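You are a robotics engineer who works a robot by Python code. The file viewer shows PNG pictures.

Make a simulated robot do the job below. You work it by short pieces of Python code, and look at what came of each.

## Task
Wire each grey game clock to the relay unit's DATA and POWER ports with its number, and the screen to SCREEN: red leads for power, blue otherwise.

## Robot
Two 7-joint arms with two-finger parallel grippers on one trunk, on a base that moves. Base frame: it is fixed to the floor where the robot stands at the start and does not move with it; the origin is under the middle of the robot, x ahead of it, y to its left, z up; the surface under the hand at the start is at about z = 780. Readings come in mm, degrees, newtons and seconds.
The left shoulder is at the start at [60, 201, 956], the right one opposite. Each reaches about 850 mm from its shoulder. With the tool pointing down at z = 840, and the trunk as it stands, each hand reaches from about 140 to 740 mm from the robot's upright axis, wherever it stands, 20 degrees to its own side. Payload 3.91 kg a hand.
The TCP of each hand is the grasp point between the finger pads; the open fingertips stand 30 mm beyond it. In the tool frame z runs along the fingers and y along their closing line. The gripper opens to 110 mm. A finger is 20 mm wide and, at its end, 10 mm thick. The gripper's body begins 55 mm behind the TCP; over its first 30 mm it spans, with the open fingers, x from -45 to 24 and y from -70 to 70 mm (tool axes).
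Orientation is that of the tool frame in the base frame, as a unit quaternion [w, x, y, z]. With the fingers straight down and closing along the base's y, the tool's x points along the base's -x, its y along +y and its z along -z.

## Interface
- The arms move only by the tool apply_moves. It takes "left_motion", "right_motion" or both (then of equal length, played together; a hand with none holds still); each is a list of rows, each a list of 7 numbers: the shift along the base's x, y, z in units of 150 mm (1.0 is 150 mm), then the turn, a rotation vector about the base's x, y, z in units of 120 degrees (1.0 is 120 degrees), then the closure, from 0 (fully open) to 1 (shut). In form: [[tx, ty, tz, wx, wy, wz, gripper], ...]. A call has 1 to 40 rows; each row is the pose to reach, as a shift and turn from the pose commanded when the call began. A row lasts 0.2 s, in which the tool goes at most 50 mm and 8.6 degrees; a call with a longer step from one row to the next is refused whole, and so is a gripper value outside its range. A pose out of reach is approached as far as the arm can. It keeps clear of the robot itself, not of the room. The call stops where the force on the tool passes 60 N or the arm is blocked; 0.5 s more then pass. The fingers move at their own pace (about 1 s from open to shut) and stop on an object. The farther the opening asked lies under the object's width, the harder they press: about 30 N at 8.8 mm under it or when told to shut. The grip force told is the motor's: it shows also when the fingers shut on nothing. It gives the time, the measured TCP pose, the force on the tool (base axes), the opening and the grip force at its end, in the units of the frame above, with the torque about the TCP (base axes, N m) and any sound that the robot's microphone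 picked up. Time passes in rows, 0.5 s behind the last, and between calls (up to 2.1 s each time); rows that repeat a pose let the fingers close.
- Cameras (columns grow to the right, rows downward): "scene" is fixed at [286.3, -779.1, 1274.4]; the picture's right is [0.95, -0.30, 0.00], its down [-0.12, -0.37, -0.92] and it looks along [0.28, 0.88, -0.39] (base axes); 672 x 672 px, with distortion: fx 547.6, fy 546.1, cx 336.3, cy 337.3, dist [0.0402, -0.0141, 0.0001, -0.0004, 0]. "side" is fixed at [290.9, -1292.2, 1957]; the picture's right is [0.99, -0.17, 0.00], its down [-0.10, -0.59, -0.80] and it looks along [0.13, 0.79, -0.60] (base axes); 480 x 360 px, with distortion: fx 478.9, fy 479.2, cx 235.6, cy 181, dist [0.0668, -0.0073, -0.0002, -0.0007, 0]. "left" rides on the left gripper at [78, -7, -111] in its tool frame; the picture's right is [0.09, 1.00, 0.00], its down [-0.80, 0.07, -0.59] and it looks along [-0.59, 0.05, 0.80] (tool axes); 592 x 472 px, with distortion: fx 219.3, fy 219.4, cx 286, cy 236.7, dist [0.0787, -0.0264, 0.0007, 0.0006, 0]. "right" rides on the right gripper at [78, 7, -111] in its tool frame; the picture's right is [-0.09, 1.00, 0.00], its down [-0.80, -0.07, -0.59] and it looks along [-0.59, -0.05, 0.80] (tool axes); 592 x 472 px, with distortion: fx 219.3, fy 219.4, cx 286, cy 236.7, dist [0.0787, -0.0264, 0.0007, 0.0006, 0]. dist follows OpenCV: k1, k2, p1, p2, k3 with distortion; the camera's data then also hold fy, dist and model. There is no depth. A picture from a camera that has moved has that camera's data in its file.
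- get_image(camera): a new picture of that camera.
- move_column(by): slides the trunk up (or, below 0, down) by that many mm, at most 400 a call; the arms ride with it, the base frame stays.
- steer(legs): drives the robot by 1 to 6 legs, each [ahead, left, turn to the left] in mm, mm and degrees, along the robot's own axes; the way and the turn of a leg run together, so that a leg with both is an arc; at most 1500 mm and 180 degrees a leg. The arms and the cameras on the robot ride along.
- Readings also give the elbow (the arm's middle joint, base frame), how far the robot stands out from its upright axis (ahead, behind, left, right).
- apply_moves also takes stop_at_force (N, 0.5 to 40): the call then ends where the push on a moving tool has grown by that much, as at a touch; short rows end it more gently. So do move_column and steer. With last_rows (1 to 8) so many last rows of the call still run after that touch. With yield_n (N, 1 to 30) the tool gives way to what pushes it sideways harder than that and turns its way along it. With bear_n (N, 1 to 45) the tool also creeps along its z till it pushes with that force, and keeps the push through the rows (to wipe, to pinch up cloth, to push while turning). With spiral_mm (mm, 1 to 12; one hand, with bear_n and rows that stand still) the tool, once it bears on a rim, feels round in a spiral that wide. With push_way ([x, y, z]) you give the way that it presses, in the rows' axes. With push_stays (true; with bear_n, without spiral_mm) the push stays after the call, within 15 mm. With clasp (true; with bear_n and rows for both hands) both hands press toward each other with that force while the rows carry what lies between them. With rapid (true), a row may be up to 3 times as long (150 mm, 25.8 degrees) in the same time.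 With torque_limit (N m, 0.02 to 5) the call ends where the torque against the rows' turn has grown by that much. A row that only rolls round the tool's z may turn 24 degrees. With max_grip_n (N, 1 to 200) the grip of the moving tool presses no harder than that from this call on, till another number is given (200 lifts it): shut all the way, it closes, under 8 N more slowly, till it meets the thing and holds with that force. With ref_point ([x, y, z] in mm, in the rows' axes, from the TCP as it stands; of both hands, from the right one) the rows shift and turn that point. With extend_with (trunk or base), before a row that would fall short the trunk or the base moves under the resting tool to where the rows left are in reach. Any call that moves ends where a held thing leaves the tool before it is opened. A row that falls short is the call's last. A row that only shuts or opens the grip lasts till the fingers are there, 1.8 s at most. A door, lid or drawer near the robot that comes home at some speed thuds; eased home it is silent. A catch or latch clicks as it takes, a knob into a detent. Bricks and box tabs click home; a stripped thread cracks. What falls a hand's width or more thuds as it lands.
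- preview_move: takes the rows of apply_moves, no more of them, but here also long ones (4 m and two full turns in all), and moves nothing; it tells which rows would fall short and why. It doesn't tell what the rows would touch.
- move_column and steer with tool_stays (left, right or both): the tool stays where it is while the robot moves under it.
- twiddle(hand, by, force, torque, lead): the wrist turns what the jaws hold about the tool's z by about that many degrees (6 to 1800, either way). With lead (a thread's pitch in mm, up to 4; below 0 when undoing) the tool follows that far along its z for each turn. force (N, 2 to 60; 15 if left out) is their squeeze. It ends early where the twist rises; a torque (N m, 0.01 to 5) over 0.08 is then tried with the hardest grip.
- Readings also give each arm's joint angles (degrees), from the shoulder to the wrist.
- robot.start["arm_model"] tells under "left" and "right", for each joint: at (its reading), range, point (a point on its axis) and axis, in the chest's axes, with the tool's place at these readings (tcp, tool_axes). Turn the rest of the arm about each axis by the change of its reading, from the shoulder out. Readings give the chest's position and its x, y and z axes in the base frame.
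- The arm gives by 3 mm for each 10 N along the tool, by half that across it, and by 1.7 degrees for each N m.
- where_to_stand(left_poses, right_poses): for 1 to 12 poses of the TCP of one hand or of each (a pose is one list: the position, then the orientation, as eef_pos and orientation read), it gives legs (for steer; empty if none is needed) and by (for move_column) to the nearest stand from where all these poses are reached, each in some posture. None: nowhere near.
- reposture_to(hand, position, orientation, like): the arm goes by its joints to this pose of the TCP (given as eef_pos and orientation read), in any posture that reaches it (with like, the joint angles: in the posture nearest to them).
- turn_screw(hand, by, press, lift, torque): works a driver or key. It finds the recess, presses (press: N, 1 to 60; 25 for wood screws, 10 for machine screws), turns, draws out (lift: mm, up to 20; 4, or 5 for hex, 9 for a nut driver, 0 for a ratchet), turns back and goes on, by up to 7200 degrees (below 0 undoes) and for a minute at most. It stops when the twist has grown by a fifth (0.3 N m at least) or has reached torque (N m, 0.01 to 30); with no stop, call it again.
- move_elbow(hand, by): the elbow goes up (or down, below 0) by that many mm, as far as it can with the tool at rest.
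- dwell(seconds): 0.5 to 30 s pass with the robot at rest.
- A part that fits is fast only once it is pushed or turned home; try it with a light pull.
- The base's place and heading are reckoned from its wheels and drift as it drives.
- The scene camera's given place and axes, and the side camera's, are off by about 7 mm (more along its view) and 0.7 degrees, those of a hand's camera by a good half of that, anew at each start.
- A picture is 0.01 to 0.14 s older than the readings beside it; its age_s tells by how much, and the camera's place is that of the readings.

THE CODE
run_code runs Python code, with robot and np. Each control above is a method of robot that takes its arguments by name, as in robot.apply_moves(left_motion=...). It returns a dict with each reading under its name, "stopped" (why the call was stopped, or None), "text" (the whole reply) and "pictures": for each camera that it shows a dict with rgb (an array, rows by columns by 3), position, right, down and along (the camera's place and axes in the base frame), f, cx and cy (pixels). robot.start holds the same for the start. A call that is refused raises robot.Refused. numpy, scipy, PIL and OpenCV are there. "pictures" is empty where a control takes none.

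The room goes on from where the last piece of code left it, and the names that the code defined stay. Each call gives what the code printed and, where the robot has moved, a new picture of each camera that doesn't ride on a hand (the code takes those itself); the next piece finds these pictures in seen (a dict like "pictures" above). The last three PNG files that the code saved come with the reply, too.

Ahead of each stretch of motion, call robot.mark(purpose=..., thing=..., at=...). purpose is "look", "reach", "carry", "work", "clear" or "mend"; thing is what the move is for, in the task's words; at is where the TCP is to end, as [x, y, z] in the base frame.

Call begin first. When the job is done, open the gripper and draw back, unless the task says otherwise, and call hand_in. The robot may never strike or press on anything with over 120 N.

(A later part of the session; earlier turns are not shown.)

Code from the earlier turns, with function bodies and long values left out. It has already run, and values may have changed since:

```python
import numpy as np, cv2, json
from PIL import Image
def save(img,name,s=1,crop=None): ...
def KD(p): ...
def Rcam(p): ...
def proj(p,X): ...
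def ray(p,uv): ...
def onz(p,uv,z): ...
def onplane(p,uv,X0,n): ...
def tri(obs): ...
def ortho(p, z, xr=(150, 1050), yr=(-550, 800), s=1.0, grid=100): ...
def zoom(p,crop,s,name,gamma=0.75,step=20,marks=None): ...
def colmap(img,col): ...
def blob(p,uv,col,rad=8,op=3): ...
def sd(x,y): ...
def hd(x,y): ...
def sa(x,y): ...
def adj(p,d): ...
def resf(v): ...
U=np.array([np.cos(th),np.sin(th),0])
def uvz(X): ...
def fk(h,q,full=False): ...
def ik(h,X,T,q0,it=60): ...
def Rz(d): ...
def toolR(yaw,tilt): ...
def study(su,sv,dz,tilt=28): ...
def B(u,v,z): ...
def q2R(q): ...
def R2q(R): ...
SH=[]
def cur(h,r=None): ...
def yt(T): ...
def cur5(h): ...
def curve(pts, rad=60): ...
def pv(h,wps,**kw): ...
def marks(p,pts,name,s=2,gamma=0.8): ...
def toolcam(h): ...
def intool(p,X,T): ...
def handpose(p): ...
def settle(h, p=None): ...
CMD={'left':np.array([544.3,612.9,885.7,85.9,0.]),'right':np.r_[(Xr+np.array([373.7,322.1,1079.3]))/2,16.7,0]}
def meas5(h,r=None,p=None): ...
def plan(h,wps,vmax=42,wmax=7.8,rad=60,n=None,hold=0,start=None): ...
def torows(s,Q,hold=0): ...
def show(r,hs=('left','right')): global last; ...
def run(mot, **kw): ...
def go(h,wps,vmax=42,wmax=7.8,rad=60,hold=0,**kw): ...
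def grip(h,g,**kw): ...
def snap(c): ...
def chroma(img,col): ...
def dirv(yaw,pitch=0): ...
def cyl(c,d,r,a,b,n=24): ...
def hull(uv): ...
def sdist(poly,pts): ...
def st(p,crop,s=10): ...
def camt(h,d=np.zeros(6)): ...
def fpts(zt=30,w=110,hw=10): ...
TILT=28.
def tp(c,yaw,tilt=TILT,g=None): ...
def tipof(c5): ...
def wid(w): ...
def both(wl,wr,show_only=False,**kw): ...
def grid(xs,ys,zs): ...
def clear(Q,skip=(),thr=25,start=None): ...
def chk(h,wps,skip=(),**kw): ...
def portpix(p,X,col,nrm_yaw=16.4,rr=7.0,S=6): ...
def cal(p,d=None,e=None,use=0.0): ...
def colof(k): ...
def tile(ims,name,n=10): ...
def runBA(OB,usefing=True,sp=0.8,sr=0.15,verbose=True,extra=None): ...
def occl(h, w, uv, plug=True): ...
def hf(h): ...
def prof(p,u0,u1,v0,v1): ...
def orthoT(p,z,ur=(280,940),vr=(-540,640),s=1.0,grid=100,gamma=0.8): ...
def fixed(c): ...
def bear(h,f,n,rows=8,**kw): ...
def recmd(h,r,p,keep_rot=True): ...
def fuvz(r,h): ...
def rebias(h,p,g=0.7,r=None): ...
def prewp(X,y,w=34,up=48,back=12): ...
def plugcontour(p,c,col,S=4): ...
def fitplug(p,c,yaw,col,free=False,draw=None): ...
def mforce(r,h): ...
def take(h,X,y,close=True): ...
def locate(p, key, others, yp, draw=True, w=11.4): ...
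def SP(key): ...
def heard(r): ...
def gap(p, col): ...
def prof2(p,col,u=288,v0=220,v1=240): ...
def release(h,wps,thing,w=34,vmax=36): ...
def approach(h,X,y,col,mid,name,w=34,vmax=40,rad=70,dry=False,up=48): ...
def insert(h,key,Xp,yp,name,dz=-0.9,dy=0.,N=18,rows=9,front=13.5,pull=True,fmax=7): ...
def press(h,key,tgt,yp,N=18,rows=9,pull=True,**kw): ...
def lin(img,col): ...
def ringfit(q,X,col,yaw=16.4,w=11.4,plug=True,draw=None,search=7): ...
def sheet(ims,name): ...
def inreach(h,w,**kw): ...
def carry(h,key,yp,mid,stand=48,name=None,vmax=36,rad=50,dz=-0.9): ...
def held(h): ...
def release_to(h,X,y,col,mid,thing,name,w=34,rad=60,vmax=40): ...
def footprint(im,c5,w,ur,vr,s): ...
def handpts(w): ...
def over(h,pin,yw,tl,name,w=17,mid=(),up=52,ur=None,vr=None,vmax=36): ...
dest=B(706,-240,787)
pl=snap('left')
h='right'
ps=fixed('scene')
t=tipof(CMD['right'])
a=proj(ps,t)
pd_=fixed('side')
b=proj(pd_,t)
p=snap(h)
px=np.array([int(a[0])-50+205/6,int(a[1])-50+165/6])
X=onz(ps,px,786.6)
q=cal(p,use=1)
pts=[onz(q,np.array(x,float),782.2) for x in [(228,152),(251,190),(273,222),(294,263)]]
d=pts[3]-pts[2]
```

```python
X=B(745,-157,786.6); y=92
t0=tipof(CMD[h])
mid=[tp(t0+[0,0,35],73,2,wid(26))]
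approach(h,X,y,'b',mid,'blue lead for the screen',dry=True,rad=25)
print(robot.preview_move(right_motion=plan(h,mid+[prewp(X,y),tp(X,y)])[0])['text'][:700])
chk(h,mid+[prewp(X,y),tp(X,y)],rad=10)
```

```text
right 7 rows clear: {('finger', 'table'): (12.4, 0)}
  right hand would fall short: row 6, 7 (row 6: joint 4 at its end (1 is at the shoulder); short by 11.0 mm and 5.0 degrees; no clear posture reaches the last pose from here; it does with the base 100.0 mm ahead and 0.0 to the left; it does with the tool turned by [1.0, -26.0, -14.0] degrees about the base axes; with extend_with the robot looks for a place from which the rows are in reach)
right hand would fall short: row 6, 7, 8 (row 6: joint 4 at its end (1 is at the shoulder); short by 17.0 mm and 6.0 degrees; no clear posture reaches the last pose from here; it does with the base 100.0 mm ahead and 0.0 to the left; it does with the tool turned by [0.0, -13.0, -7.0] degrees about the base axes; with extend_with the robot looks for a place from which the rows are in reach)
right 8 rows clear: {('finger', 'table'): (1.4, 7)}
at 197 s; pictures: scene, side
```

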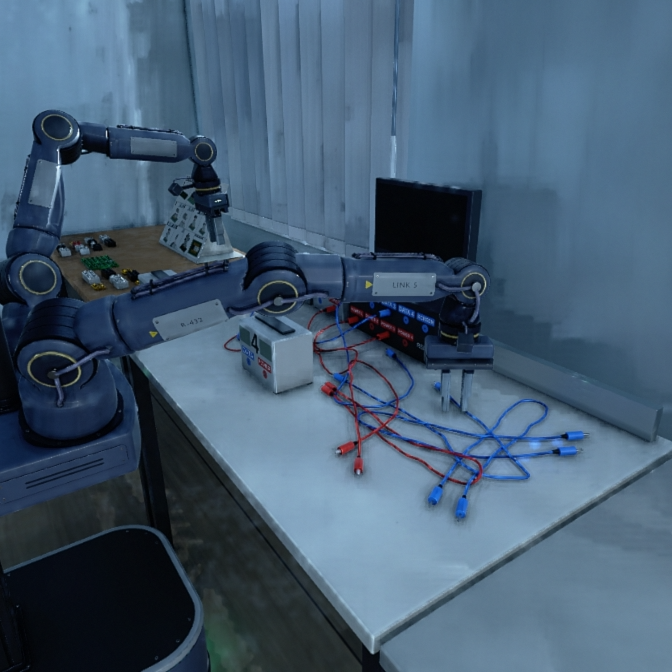

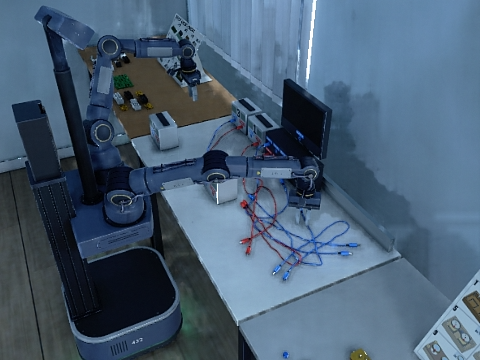

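```python
for yy in (84,82,80,78):
    print(yy, robot.preview_move(right_motion=plan(h,mid+[prewp(X,yy),tp(X,yy)])[0])['text'][:140])
print({k:[j['range'] for j in v['joints']] if 'joints' in v else v for k,v in robot.start['arm_model'].items()})
```

```text
84 every row is in reach
82 every row is in reach
80 every row is in reach
78 every row is in reach
{'left': {'at': [2.47, 3.98, 1.25, 82.69, -20.16, 92.69, -2.29], 'range': [[-129.0, 129.0], [-84.0, 118.0], [-147.0, 147.0], [2.0, 152.0], [-164.0, 164.0], [-115.0, 115.0], [-172.0, 172.0]], 'point': [[58.9, 145.8, -150.8], [58.7, 200.9, 0.4], [65.6, 235.8, 95.4], [81.7, 317.3, 316.9], [181.3, 321.3, 321.8], [393.1, 329.7, 332.1], [393.2, 329.8, 262.1]], 'axis': [[-0.0013, 0.3424, 0.9396], [-0.0426, 0.9387, -0.3421], [-0.0681, -0.3444, -0.9364], [-0.0208, 0.9388, -0.3438], [-0.998, -0.0399, -0.0486], [-0.04, 0.9992, 0.0004], [-0.0017, -0.0005, 1.0]], 'slides': [False, False, False, False, False, False, False], 'tcp': [393.4, 329.8, 127.1], 'tool_axes': [[-1.0, 0.0001, -0.0017], [0.0001, 1.0, 0.0005], [0.0017, 0.0005, -1.0]]}, 'right': {'at': [-19.21, 19.8, 28.07, 84.21, -22.73, 93.23, 48.79], 'range': [[-129.0, 129.0], [-84.0, 118.0], [-147.0, 147.0], [2.0, 152.0], [-164.0, 164.0], [-115.0, 115.0], [-172.0, 172.0]], 'point': [[58.9, -146.7, -151.0], [58.7, -201.9, 0.2], [91.0, -224.1, 93.7], [166.4, -275.8, 312.0], [232.1, -200.8, 317.9], [371.7, -41.6, 330.6], [371.9, -41.5, 260.6]], 'axis': [[0.0013, 0.3434, -0.9392], [-0.3294, 0.8869, 0.3238], [0.3186, -0.2185, 0.9224], [-0.7089, 0.5911, 0.3849], [0.6582, 0.7505, 0.0597], [-0.7518, 0.6594, -0.0009], [0.0028, 0.0019, -1.0]], 'slides': [False, False, False, False, False, False, False], 'tcp': [372.3, -41.2, 125.6], 'tool_axes': [[-1.0, 0.0008, -0.0028], [0.0008, 1.0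, 0.0019], [0.0028, 0.0019, -1.0]]}}
at 197 s; pictures: scene, side
```

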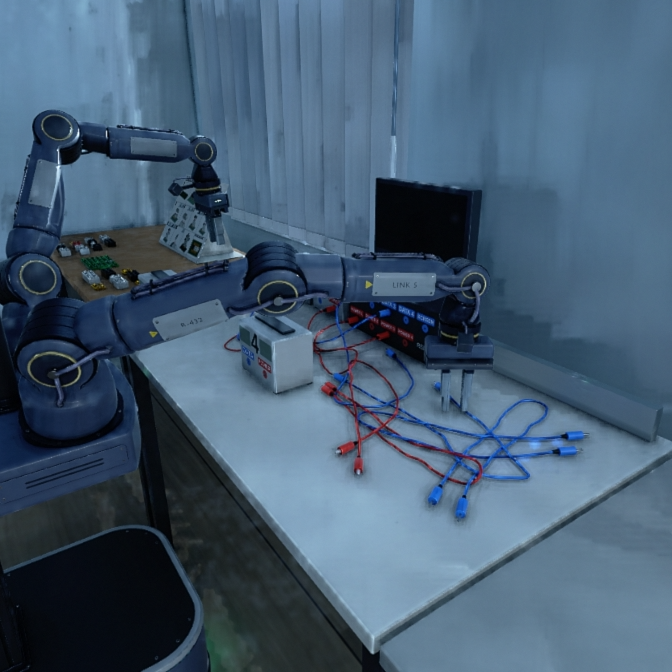

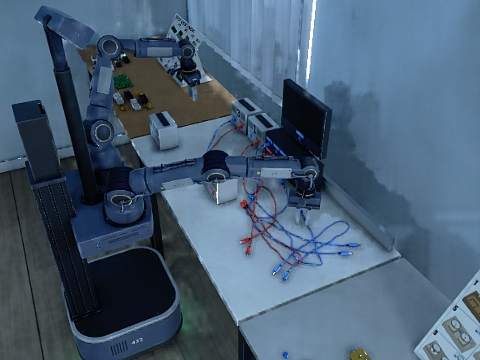

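```python
X,y=approach(h,X,82,'b',mid,'blue lead for the screen',rad=25,vmax=32)
p=SH[-1]; Image.fromarray(cv2.resize(p['rgb'],None,fx=2,fy=2,interpolation=cv2.INTER_CUBIC)).save('b.png')
```

```text
right 6 rows clear: {('finger', 'table'): (11.6, 0)}
  every row is in reach
t 199.6 stop None | right uvz [ 733.4 -178.5  861.3] yaw 81.9 tilt 27.9 dev [-1.4  1.9  0.2 -0.1 -0.1] F [-0.3, -0.6, -0.9] T [0.01, 0.04, -0.03] w 33.6 g 0.1 q [ 28  64  17  19  -6  89 -89]
 pic 77 right dev [-0.7  0.6  0.3  0.1 -0.3]
  plug [ 744.18 -167.89  786.6 ] [92.78  0.65  0.25] shift [-10.3  -3.7   0. ]
at 200 s; pictures: scene, side, a.png, b.png
```

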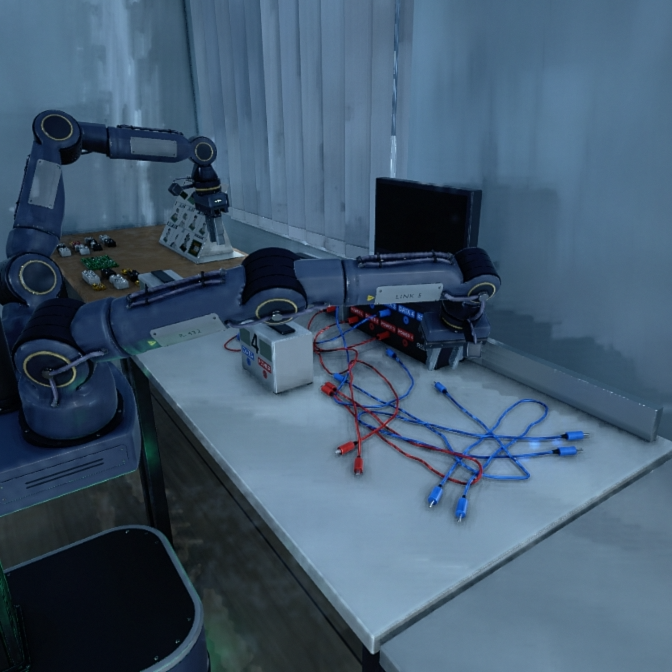

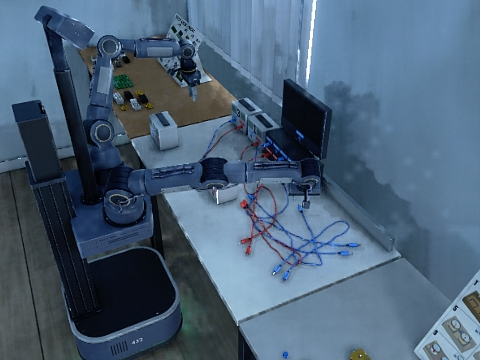

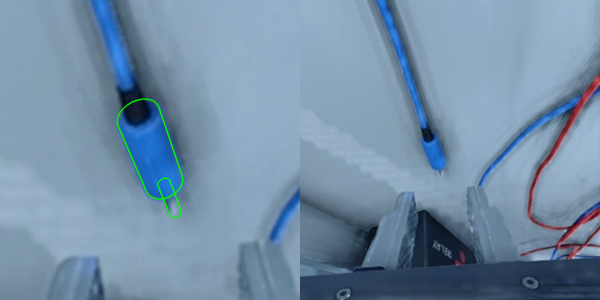

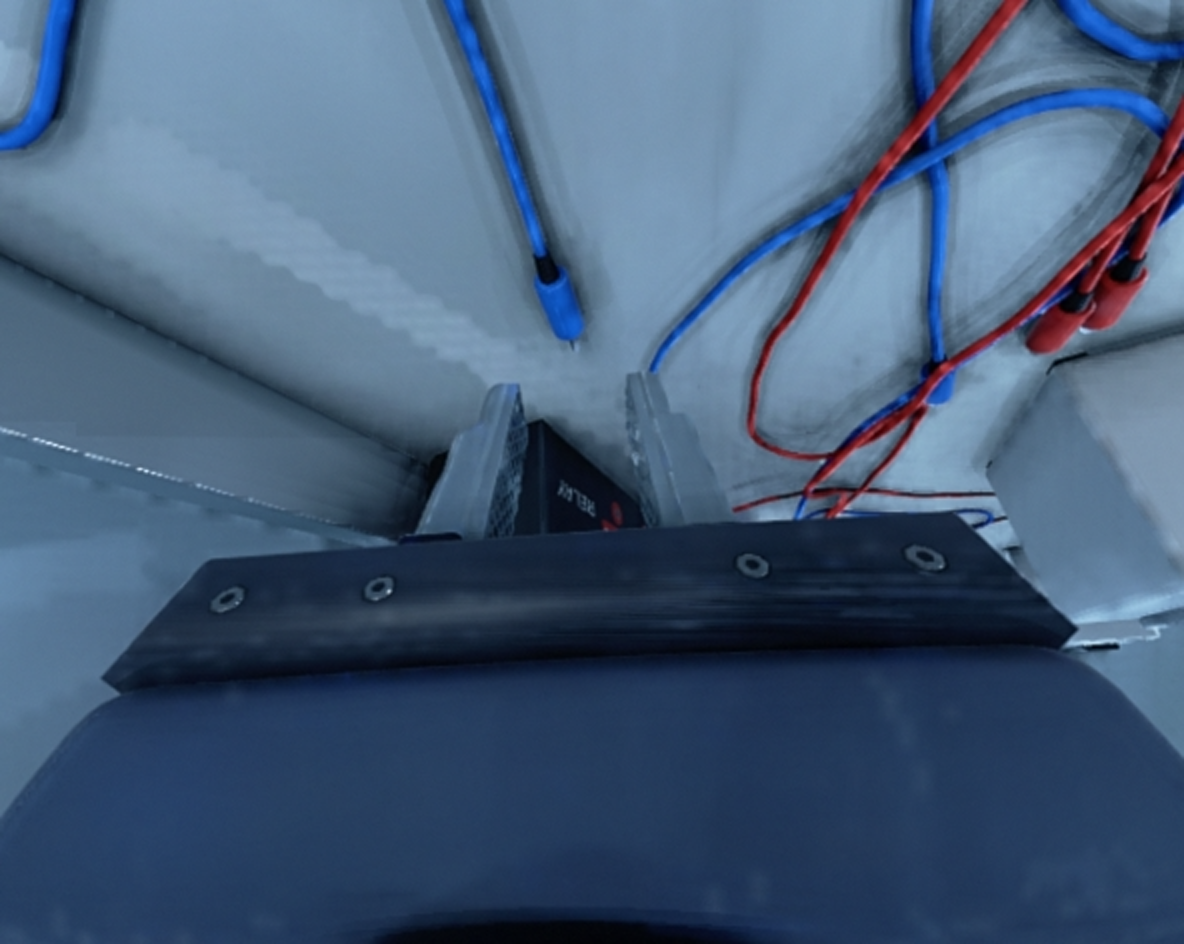

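```python
for yy in (86,84,82,80):
    ok=inreach(h,[tp(X+[0,0,22],yy),tp(X+[0,0,-2],yy)],vmax=16,rad=10); print(yy,ok)
print(chk(h,[tp(X+[0,0,22],83),tp(X,83)],vmax=16,rad=10))
```

```text
86 True
84 True
82 True
80 True
right 5 rows clear: {('finger', 'table'): (1.4, 4)}
{('finger', 'table'): (1.4, 4)}
at 200 s; pictures: scene, side
```

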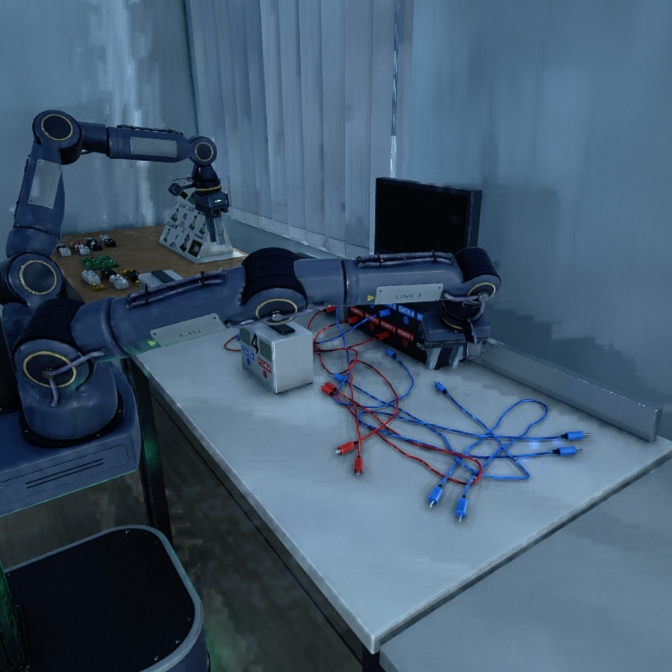

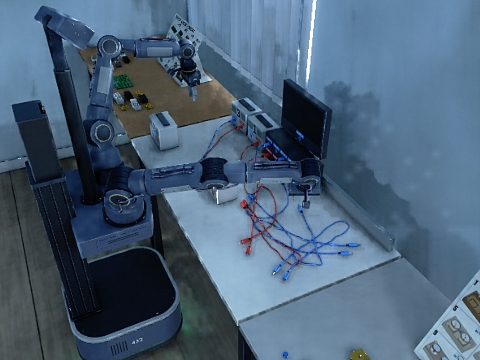

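```python
p=take(h,X,85); print(held(h)); sheet([st(p,(235,150,345,260),6)],'a.png')
```

```text
t 201.3 stop None | right uvz [ 739.1 -182.9  810.9] yaw 85.1 tilt 28.0 dev [ 0.6 -1.8  0.   0.1  0. ] F [-2.1, 0.5, 2.0] T [0.04, -0.01, 0.03] w 33.7 g 0.2 q [ 28  72  17  11  -6  91 -94]
  Fz 2.2
t 202.5 stop None | right uvz [ 739.3 -183.   810.9] yaw 85.1 tilt 28.1 dev [ 0.8 -1.8 -0.7  0.1  0.1] F [1.1, -0.3, 2.9] T [-0.03, -0.04, 0.05] w 11.3 g 29.7 q [ 28  72  17  12  -6  90 -94]
  tip z 785.0803571428572
 pic 78 right dev [ 1.8 -0.4  0.3 -0.  -0. ]
True
at 203 s; pictures: scene, side, a.png
```

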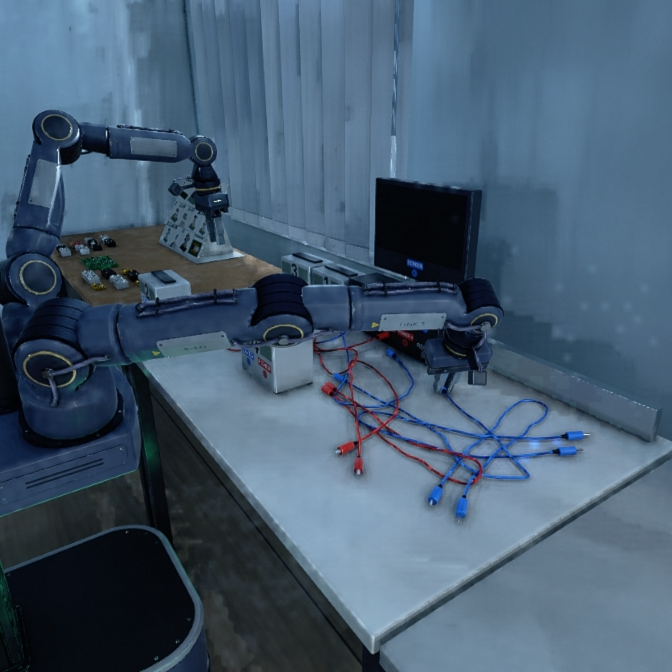

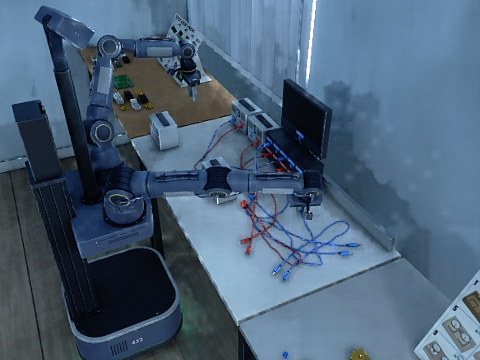

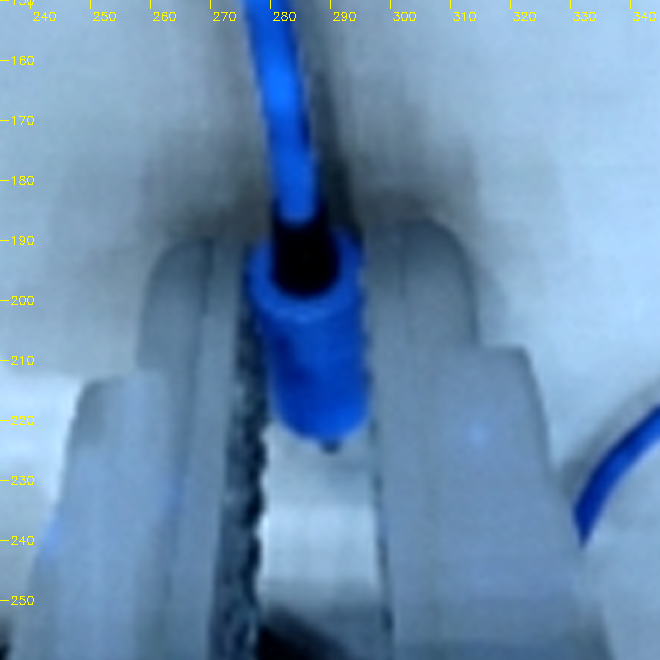

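```python
t0=tipof(CMD[h])
p=carry(h,'DS',16.7,[tp(t0+[0,0,45]-U*8,78),tp(B(728,-110,864),40)],name='blue lead for the screen')
Xp,yp=locate(p,'DS',['D4','P4'],16.7)
Image.fromarray(cv2.resize(p['rgb'],None,fx=2,fy=2,interpolation=cv2.INTER_CUBIC)).save('b.png')
```

```text
right 11 rows clear: {('finger', 'table'): (5.9, 0)}
t 205.1 stop None | right uvz [732.8 -61.3 890.6] yaw 16.9 tilt 28.1 dev [ 0.  -0.1  1.2  0.2  0.1] F [0.1, 0.4, -0.5] T [-0.04, 0.04, 0.03] w 11.7 g 30.2 q [  2  39  -9  74 -14  37  -3]
 pic 79 right dev [-1.2 -0.6  0.3  0.2 -0. ]
   DS [292.25 234.06] 1.032 41 0.09
   D4 [363.21 229.39] 1.038 72 0.09
   P4 [352.77 179.52] 1.035 72 0.09
  port [796.13 -59.8  863.15] yaw 15.9 +- [1.29 0.6  0.55 0.9 ] res [ 0.2  0.1  0.1  0.2 -0.2 -0.2 -0.3 -0.3] rel to tip [49.24  1.1   0.22]
at 205 s; pictures: scene, side, a.png, b.png
```

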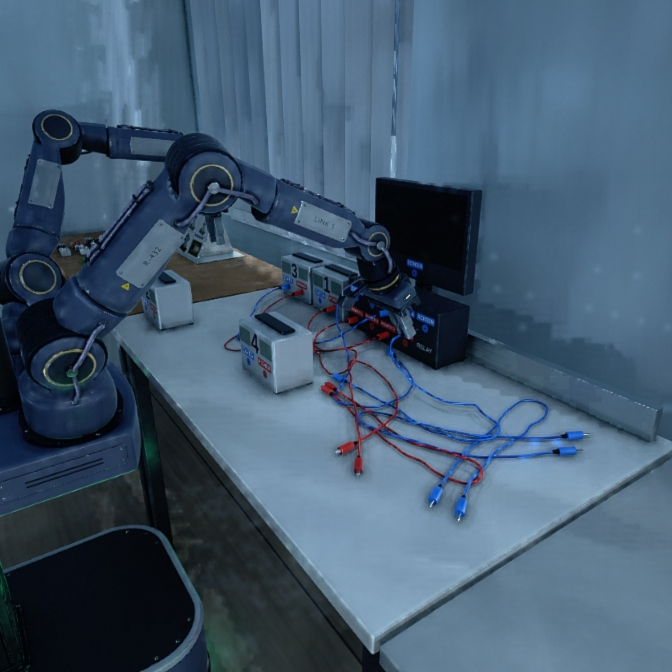

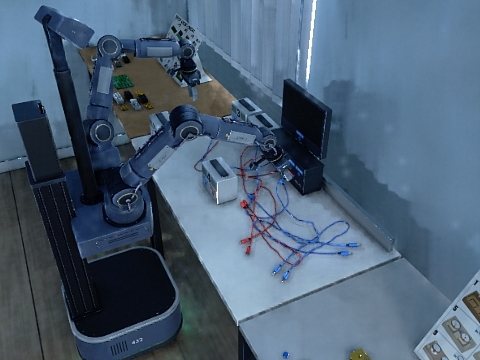

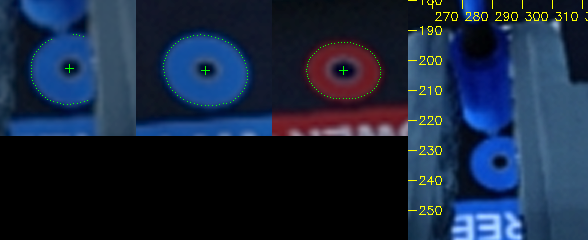

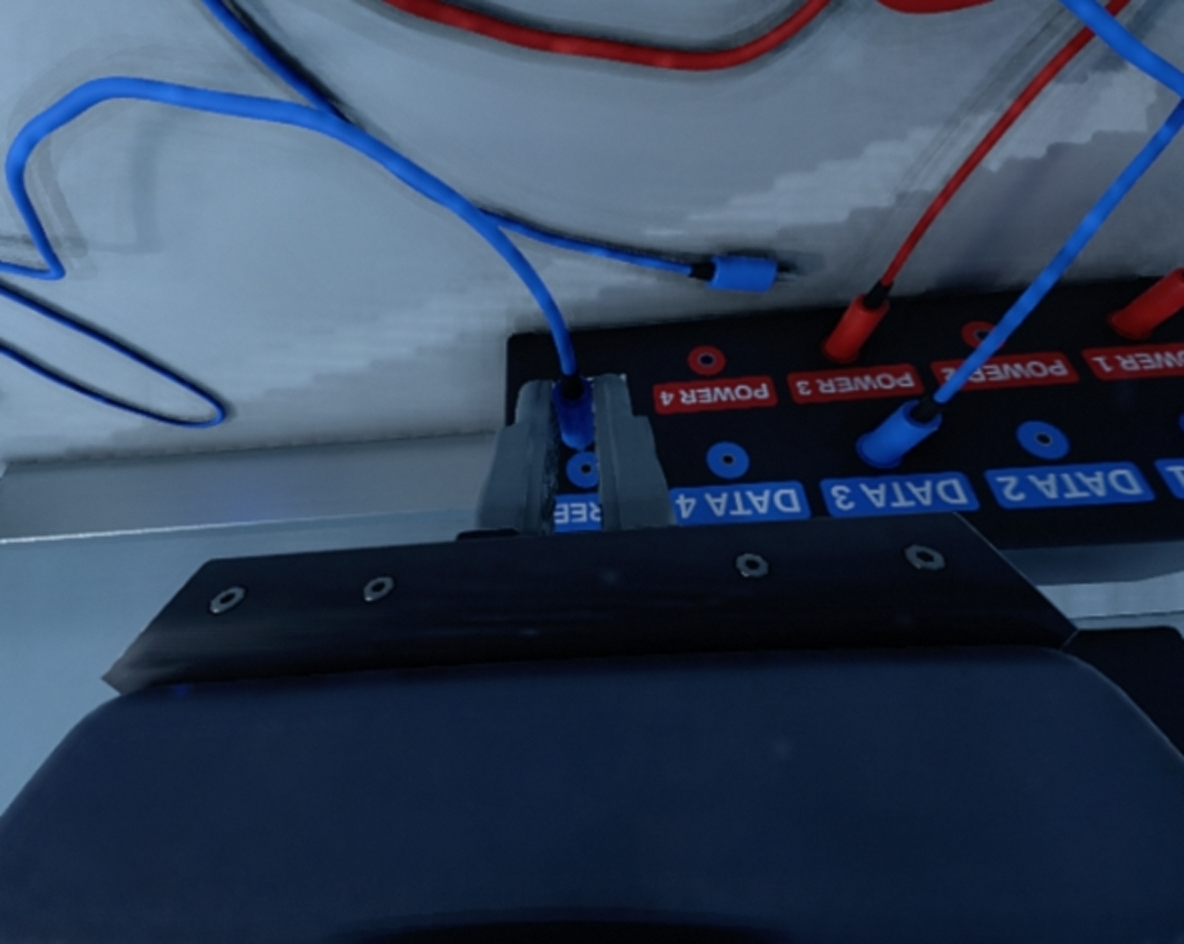

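```python
ok=insert(h,'DS',Xp,16.5,'blue lead into the relay SCREEN port',dz=-0.7,dy=0.4,front=14); print(ok)
```

```text
t 207.4 stop None | right uvz [760.2 -59.6 888.6] yaw 16.4 tilt 27.8 dev [-2.2 -0.8 -0.3 -0.1 -0.2] F [-5.8, -3.9, 2.5] T [-0.03, 0.07, -0.06] w 11.7 g 29.9 q [  2  44  -8  65 -14  41  -3]
  lead-in force [-6.2 -1.4  1.7]
t 209.4 stop None | right uvz [766.  -59.7 888.8] yaw 16.3 tilt 27.1 dev [ 3.4  0.7 -0.1 -0.2 -0.9] F [-14.1, -5.4, 3.5] T [-0.12, 0.28, -0.09] w 11.7 g 29.4 q [  2  46  -8  62 -14  44  -3]
  # heard: snap
 pic 80 right dev [ 2.7  2.6  0.  -0.3 -1.1]
  heard ['heard: snap'] F [-15.1  -1.2   3.5] tip to first port place -16.6
t 210.9 stop None | right uvz [766.4 -59.6 888.9] yaw 16.3 tilt 28.3 dev [ 3.6  0.9 -0.  -0.2  0.3] F [6.0, -0.9, -0.6] T [-0.01, -0.06, -0.09] w 11.7 g 30.2 q [  2  45  -8  64 -14  41  -3]
  pull [ 4.5 -2.3 -0.4] []
 pic 81 right dev [ 3.3  1.  -1.7 -0.2  0.2]
True
at 211 s; pictures: scene, side, b.png
```

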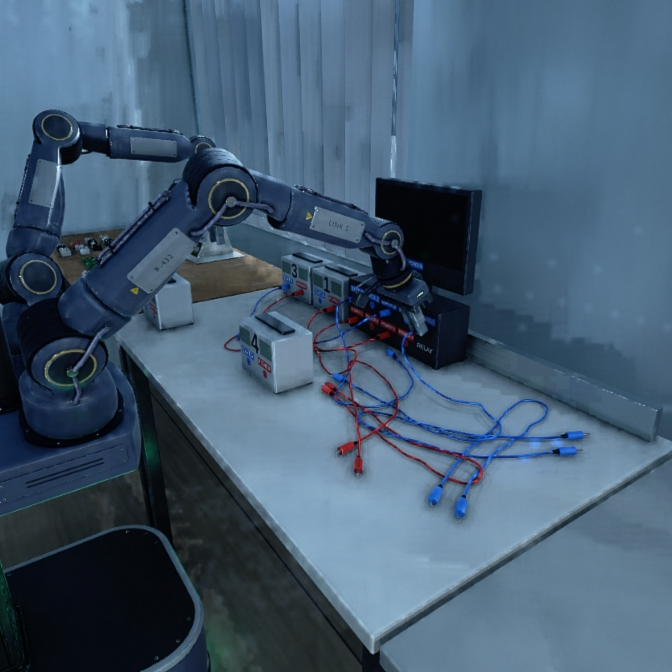

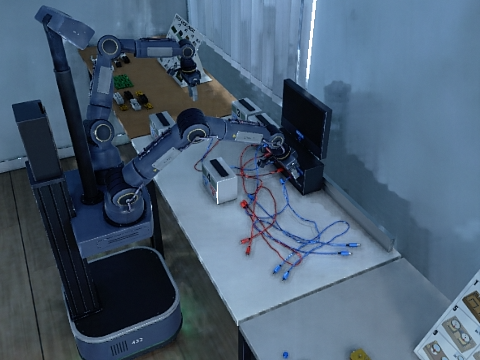

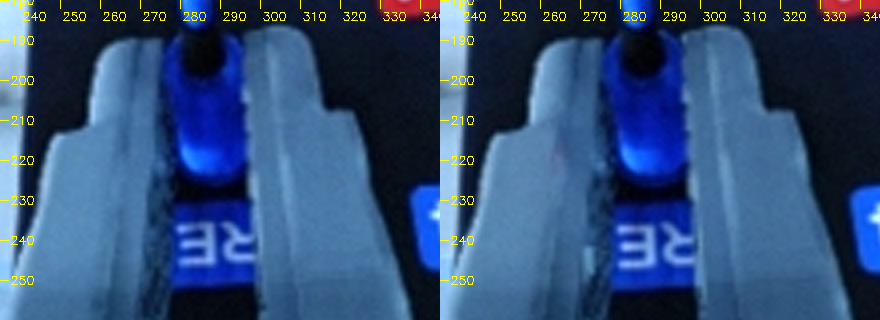

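```python
DONE=globals().get('DONE',[]); print(DONE)
Image.fromarray(orthoT(cal(SH[74],use=1),783,(470,740),(-330,20),3.4,grid=20,gamma=0.7)).save('a.png')
Image.fromarray(orthoT(cal(SH[77],use=1),783,(520,740),(-230,90),3.7,grid=20,gamma=0.7)).save('b.png')
Image.fromarray(orthoT(cal(SH[76],use=1),783,(500,740),(-420,0),3,grid=20,gamma=0.7)).save('c.png')
```

```text
[]
at 211 s; pictures: a.png, b.png, c.png
```

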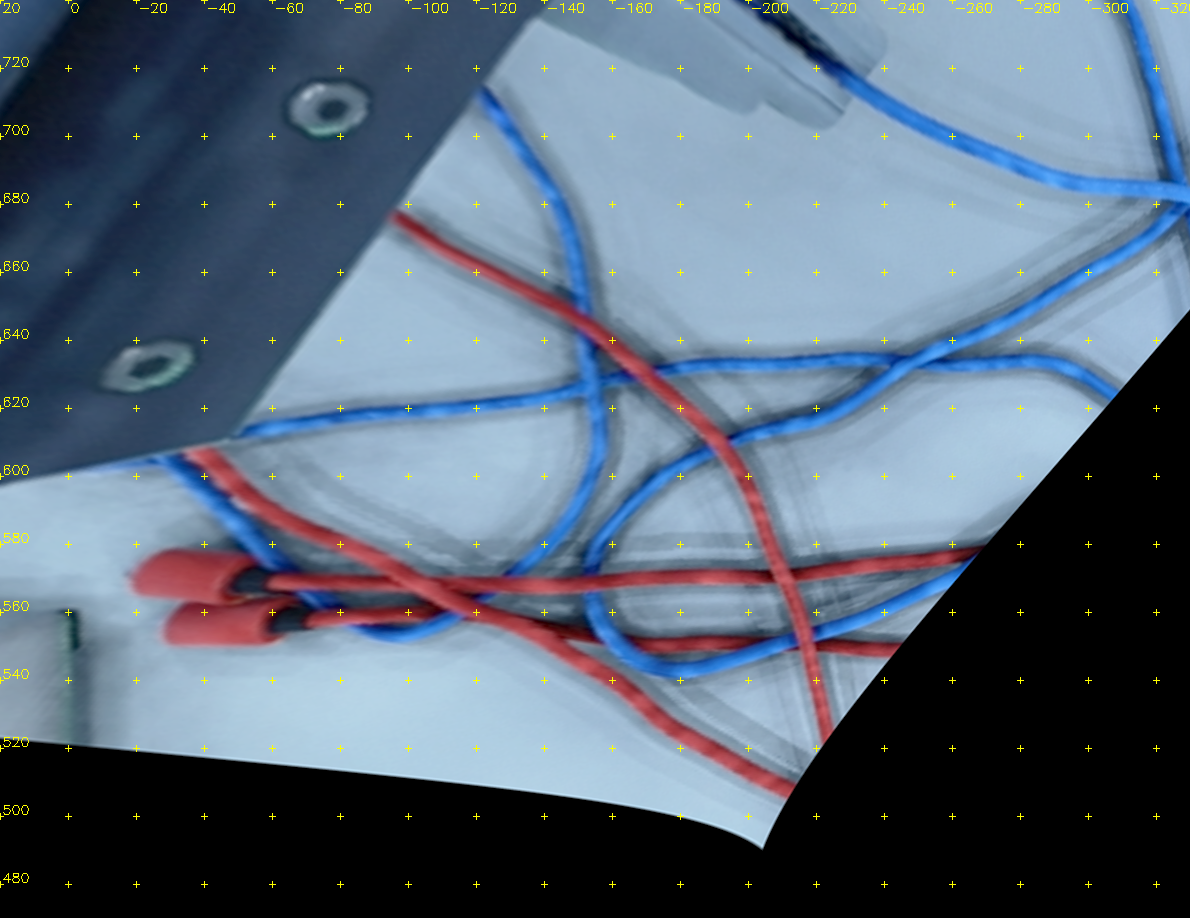

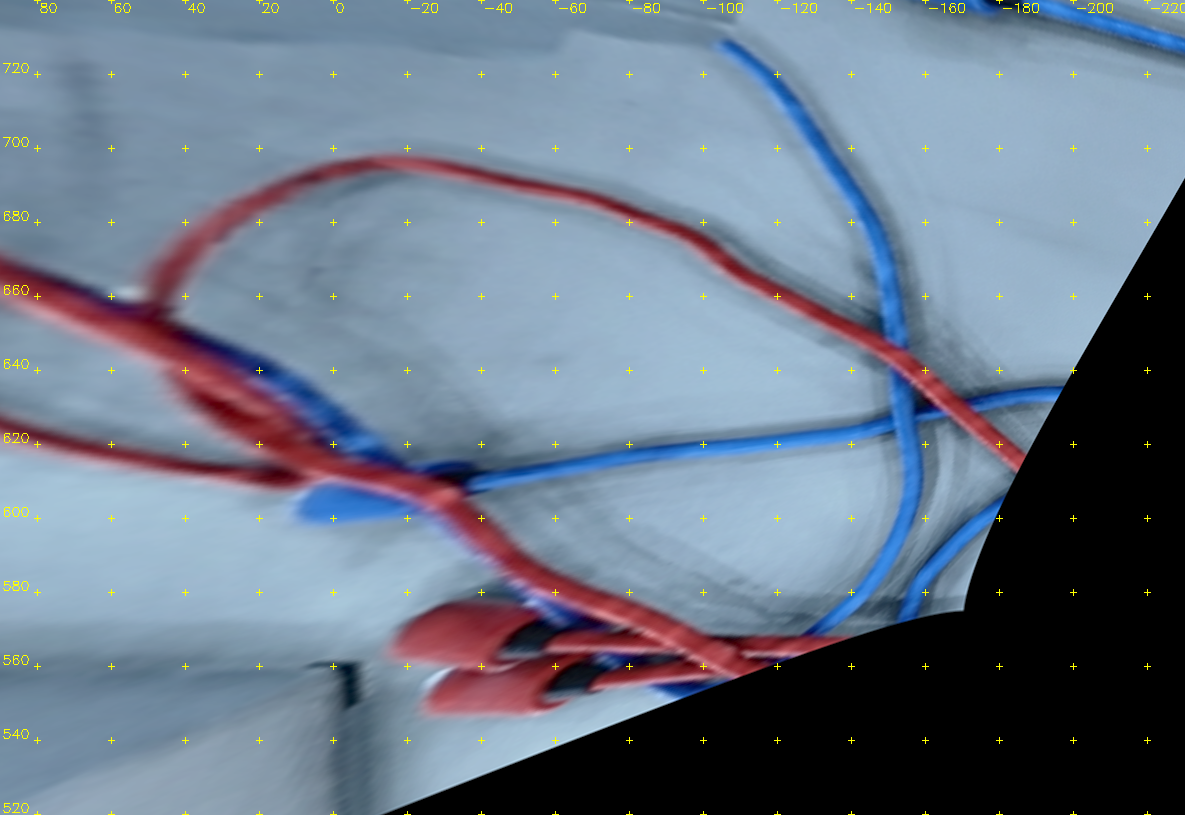

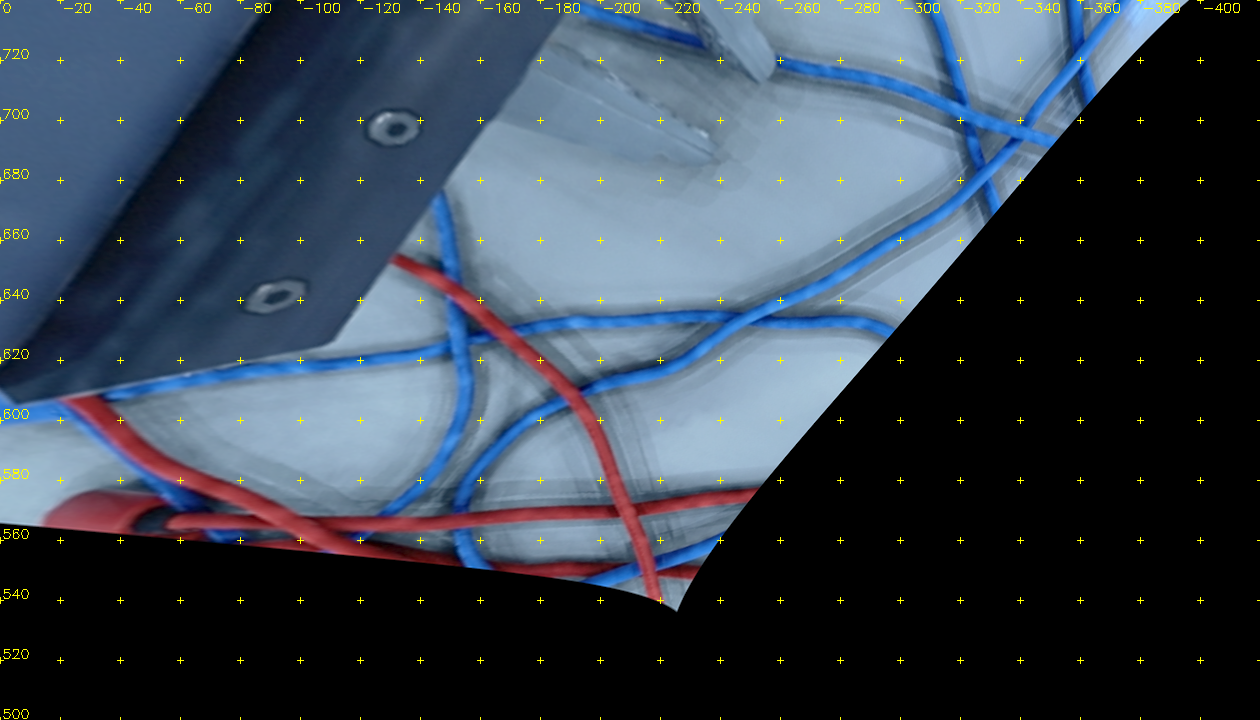

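```python
ps=fixed('scene'); a=proj(ps,B(660,30,790))
Image.fromarray(st(ps,(int(a[0])-70,int(a[1])-60,int(a[0])+70,int(a[1])+70),8)).save('a.png')
Image.fromarray(st(SH[77],(340,150,520,280),7)).save('b.png')
Image.fromarray(st(SH[78],(330,40,592,290),4.5)).save('c.png')
```

```text
at 211 s; pictures: a.png, b.png, c.png
```

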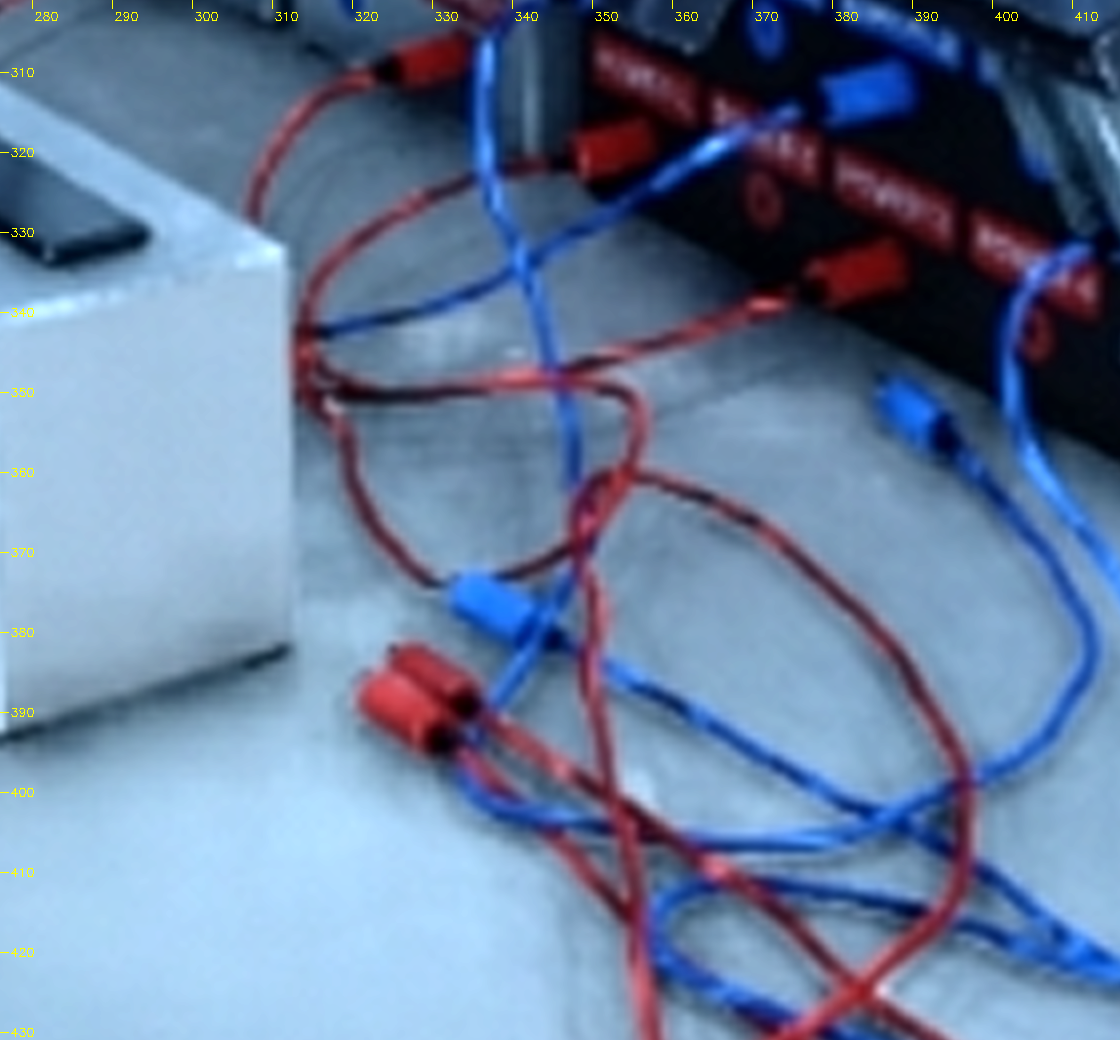

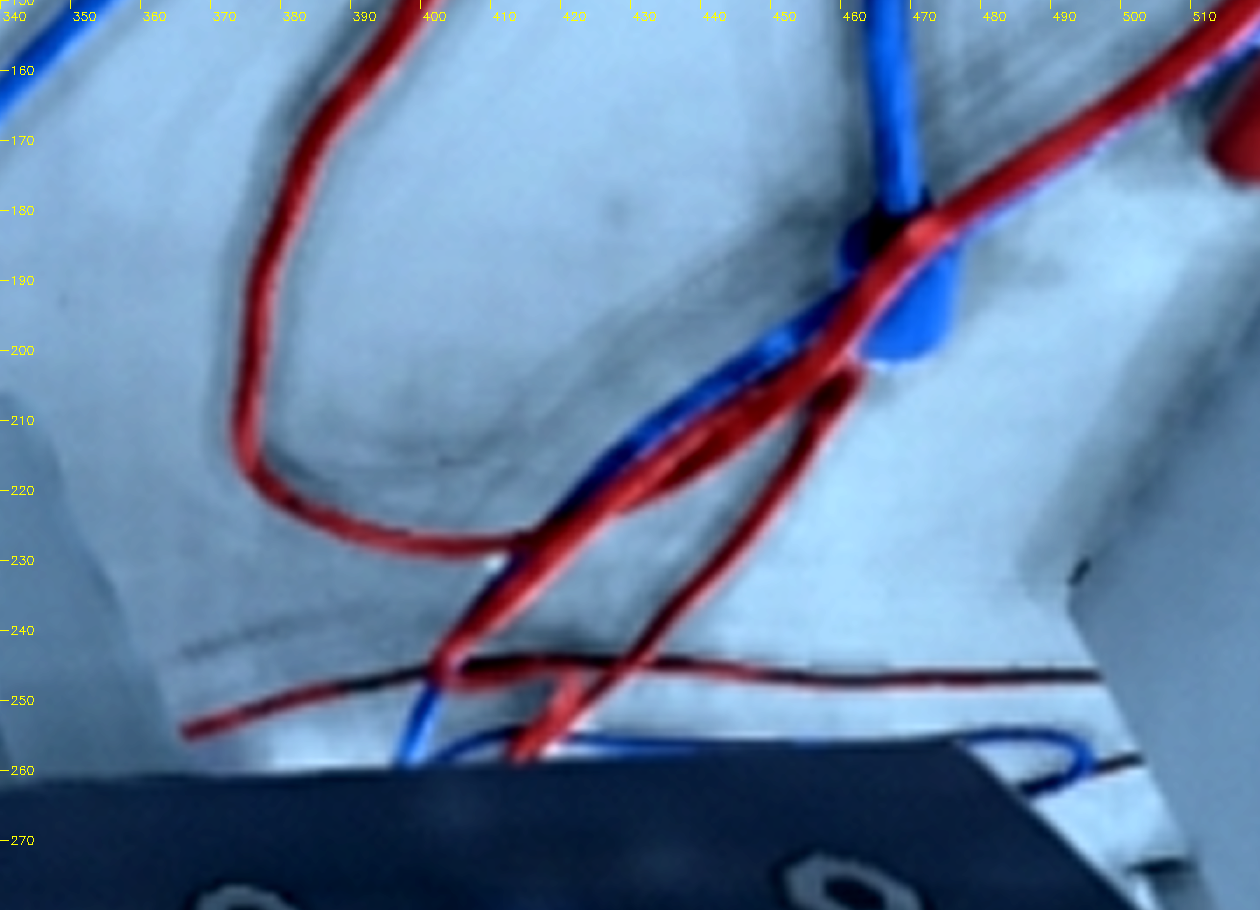

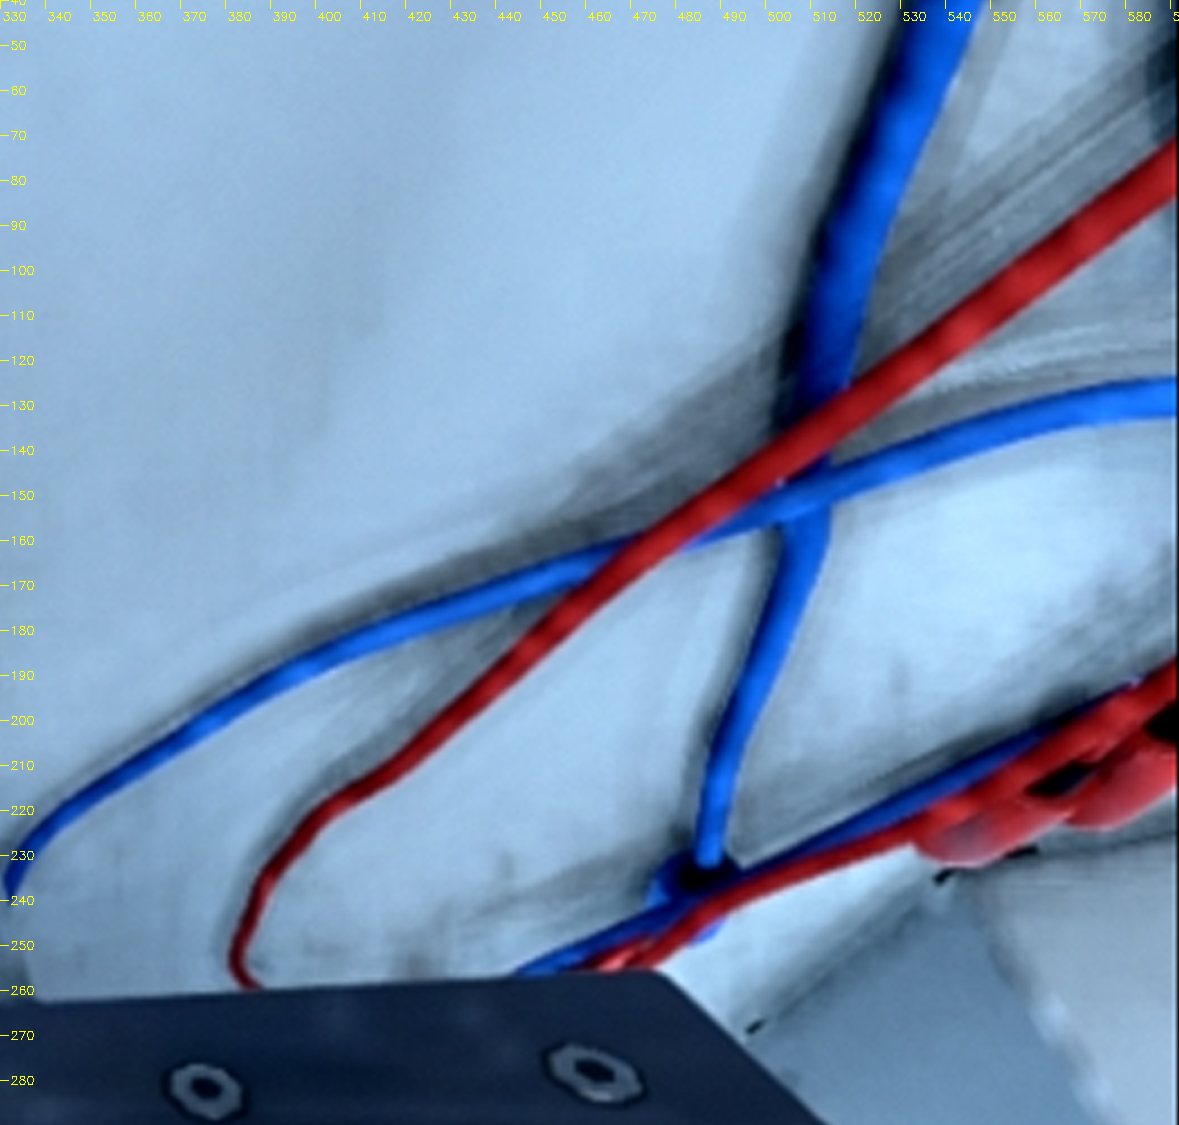

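```python
DONE=['c3P','P3','c3D','D3','c1P','P1','D1','DS']
X=B(470,-277,786.6); y=-113
mid=[tp(B(620,-170,900),-45,20)]
t0=tipof(CMD[h]); f=dirv(CMD[h][3])
w=[tp(t0-f*26+[0,0,60],CMD[h][3],TILT,wid(34))]+mid+[prewp(X,y)]
print(chk(h,w,rad=60,vmax=40), inreach(h,w+[tp(X,y)],rad=60,vmax=40))
```

```text
right 20 rows clear: {('finger', 'rel'): (12.1, 0)}
{('finger', 'rel'): (12.1, 0)} True
at 211 s; pictures: scene, side
```

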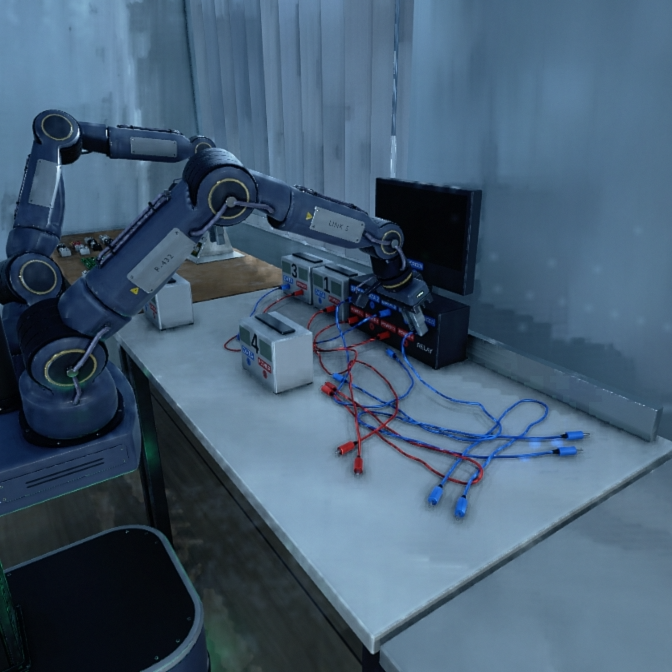

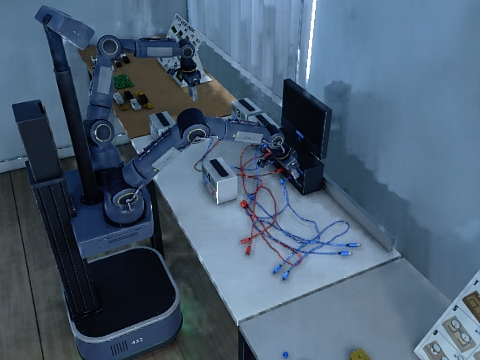

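```python
X,y=release_to(h,X,y,'r',mid,'blue lead in the relay SCREEN port','red lead for clock 2')
p=SH[-1]; Image.fromarray(cv2.resize(p['rgb'],None,fx=2,fy=2,interpolation=cv2.INTER_CUBIC)).save('b.png')
```

```text
t 212.6 stop None | right uvz [766.  -60.  889.1] yaw 16.3 tilt 28.2 dev [ 3.3  0.4  0.2 -0.2  0.2] F [-0.8, -0.1, -0.5] T [-0.01, -0.01, 0.0] w 33.5 g 0.0 q [  2  45  -8  64 -14  41  -3]
 pic 82 right dev [ 4.6 -0.9 -0.3 -0.2  0.1]
right 20 rows clear: {('finger', 'rel'): (9.5, 0)}
  every row is in reach
t 217.1 stop None | right uvz [ 486.1 -254.3  861. ] yaw -112.7 tilt 27.7 dev [-1.2  2.3 -0.1  0.3 -0.3] F [0.8, 0.1, 0.2] T [-0.02, -0.01, -0.01] w 33.5 g 0.0 q [-12  40 -57  87 -13  60 104]
 pic 83 right dev [-1.9  2.1 -0.1  0.2 -0.3]
  plug [ 467.16 -282.54  786.6 ] [-111.26    0.43    0.24] shift [6.1 1.3 0. ]
at 217 s; pictures: scene, side, a.png, b.png
```

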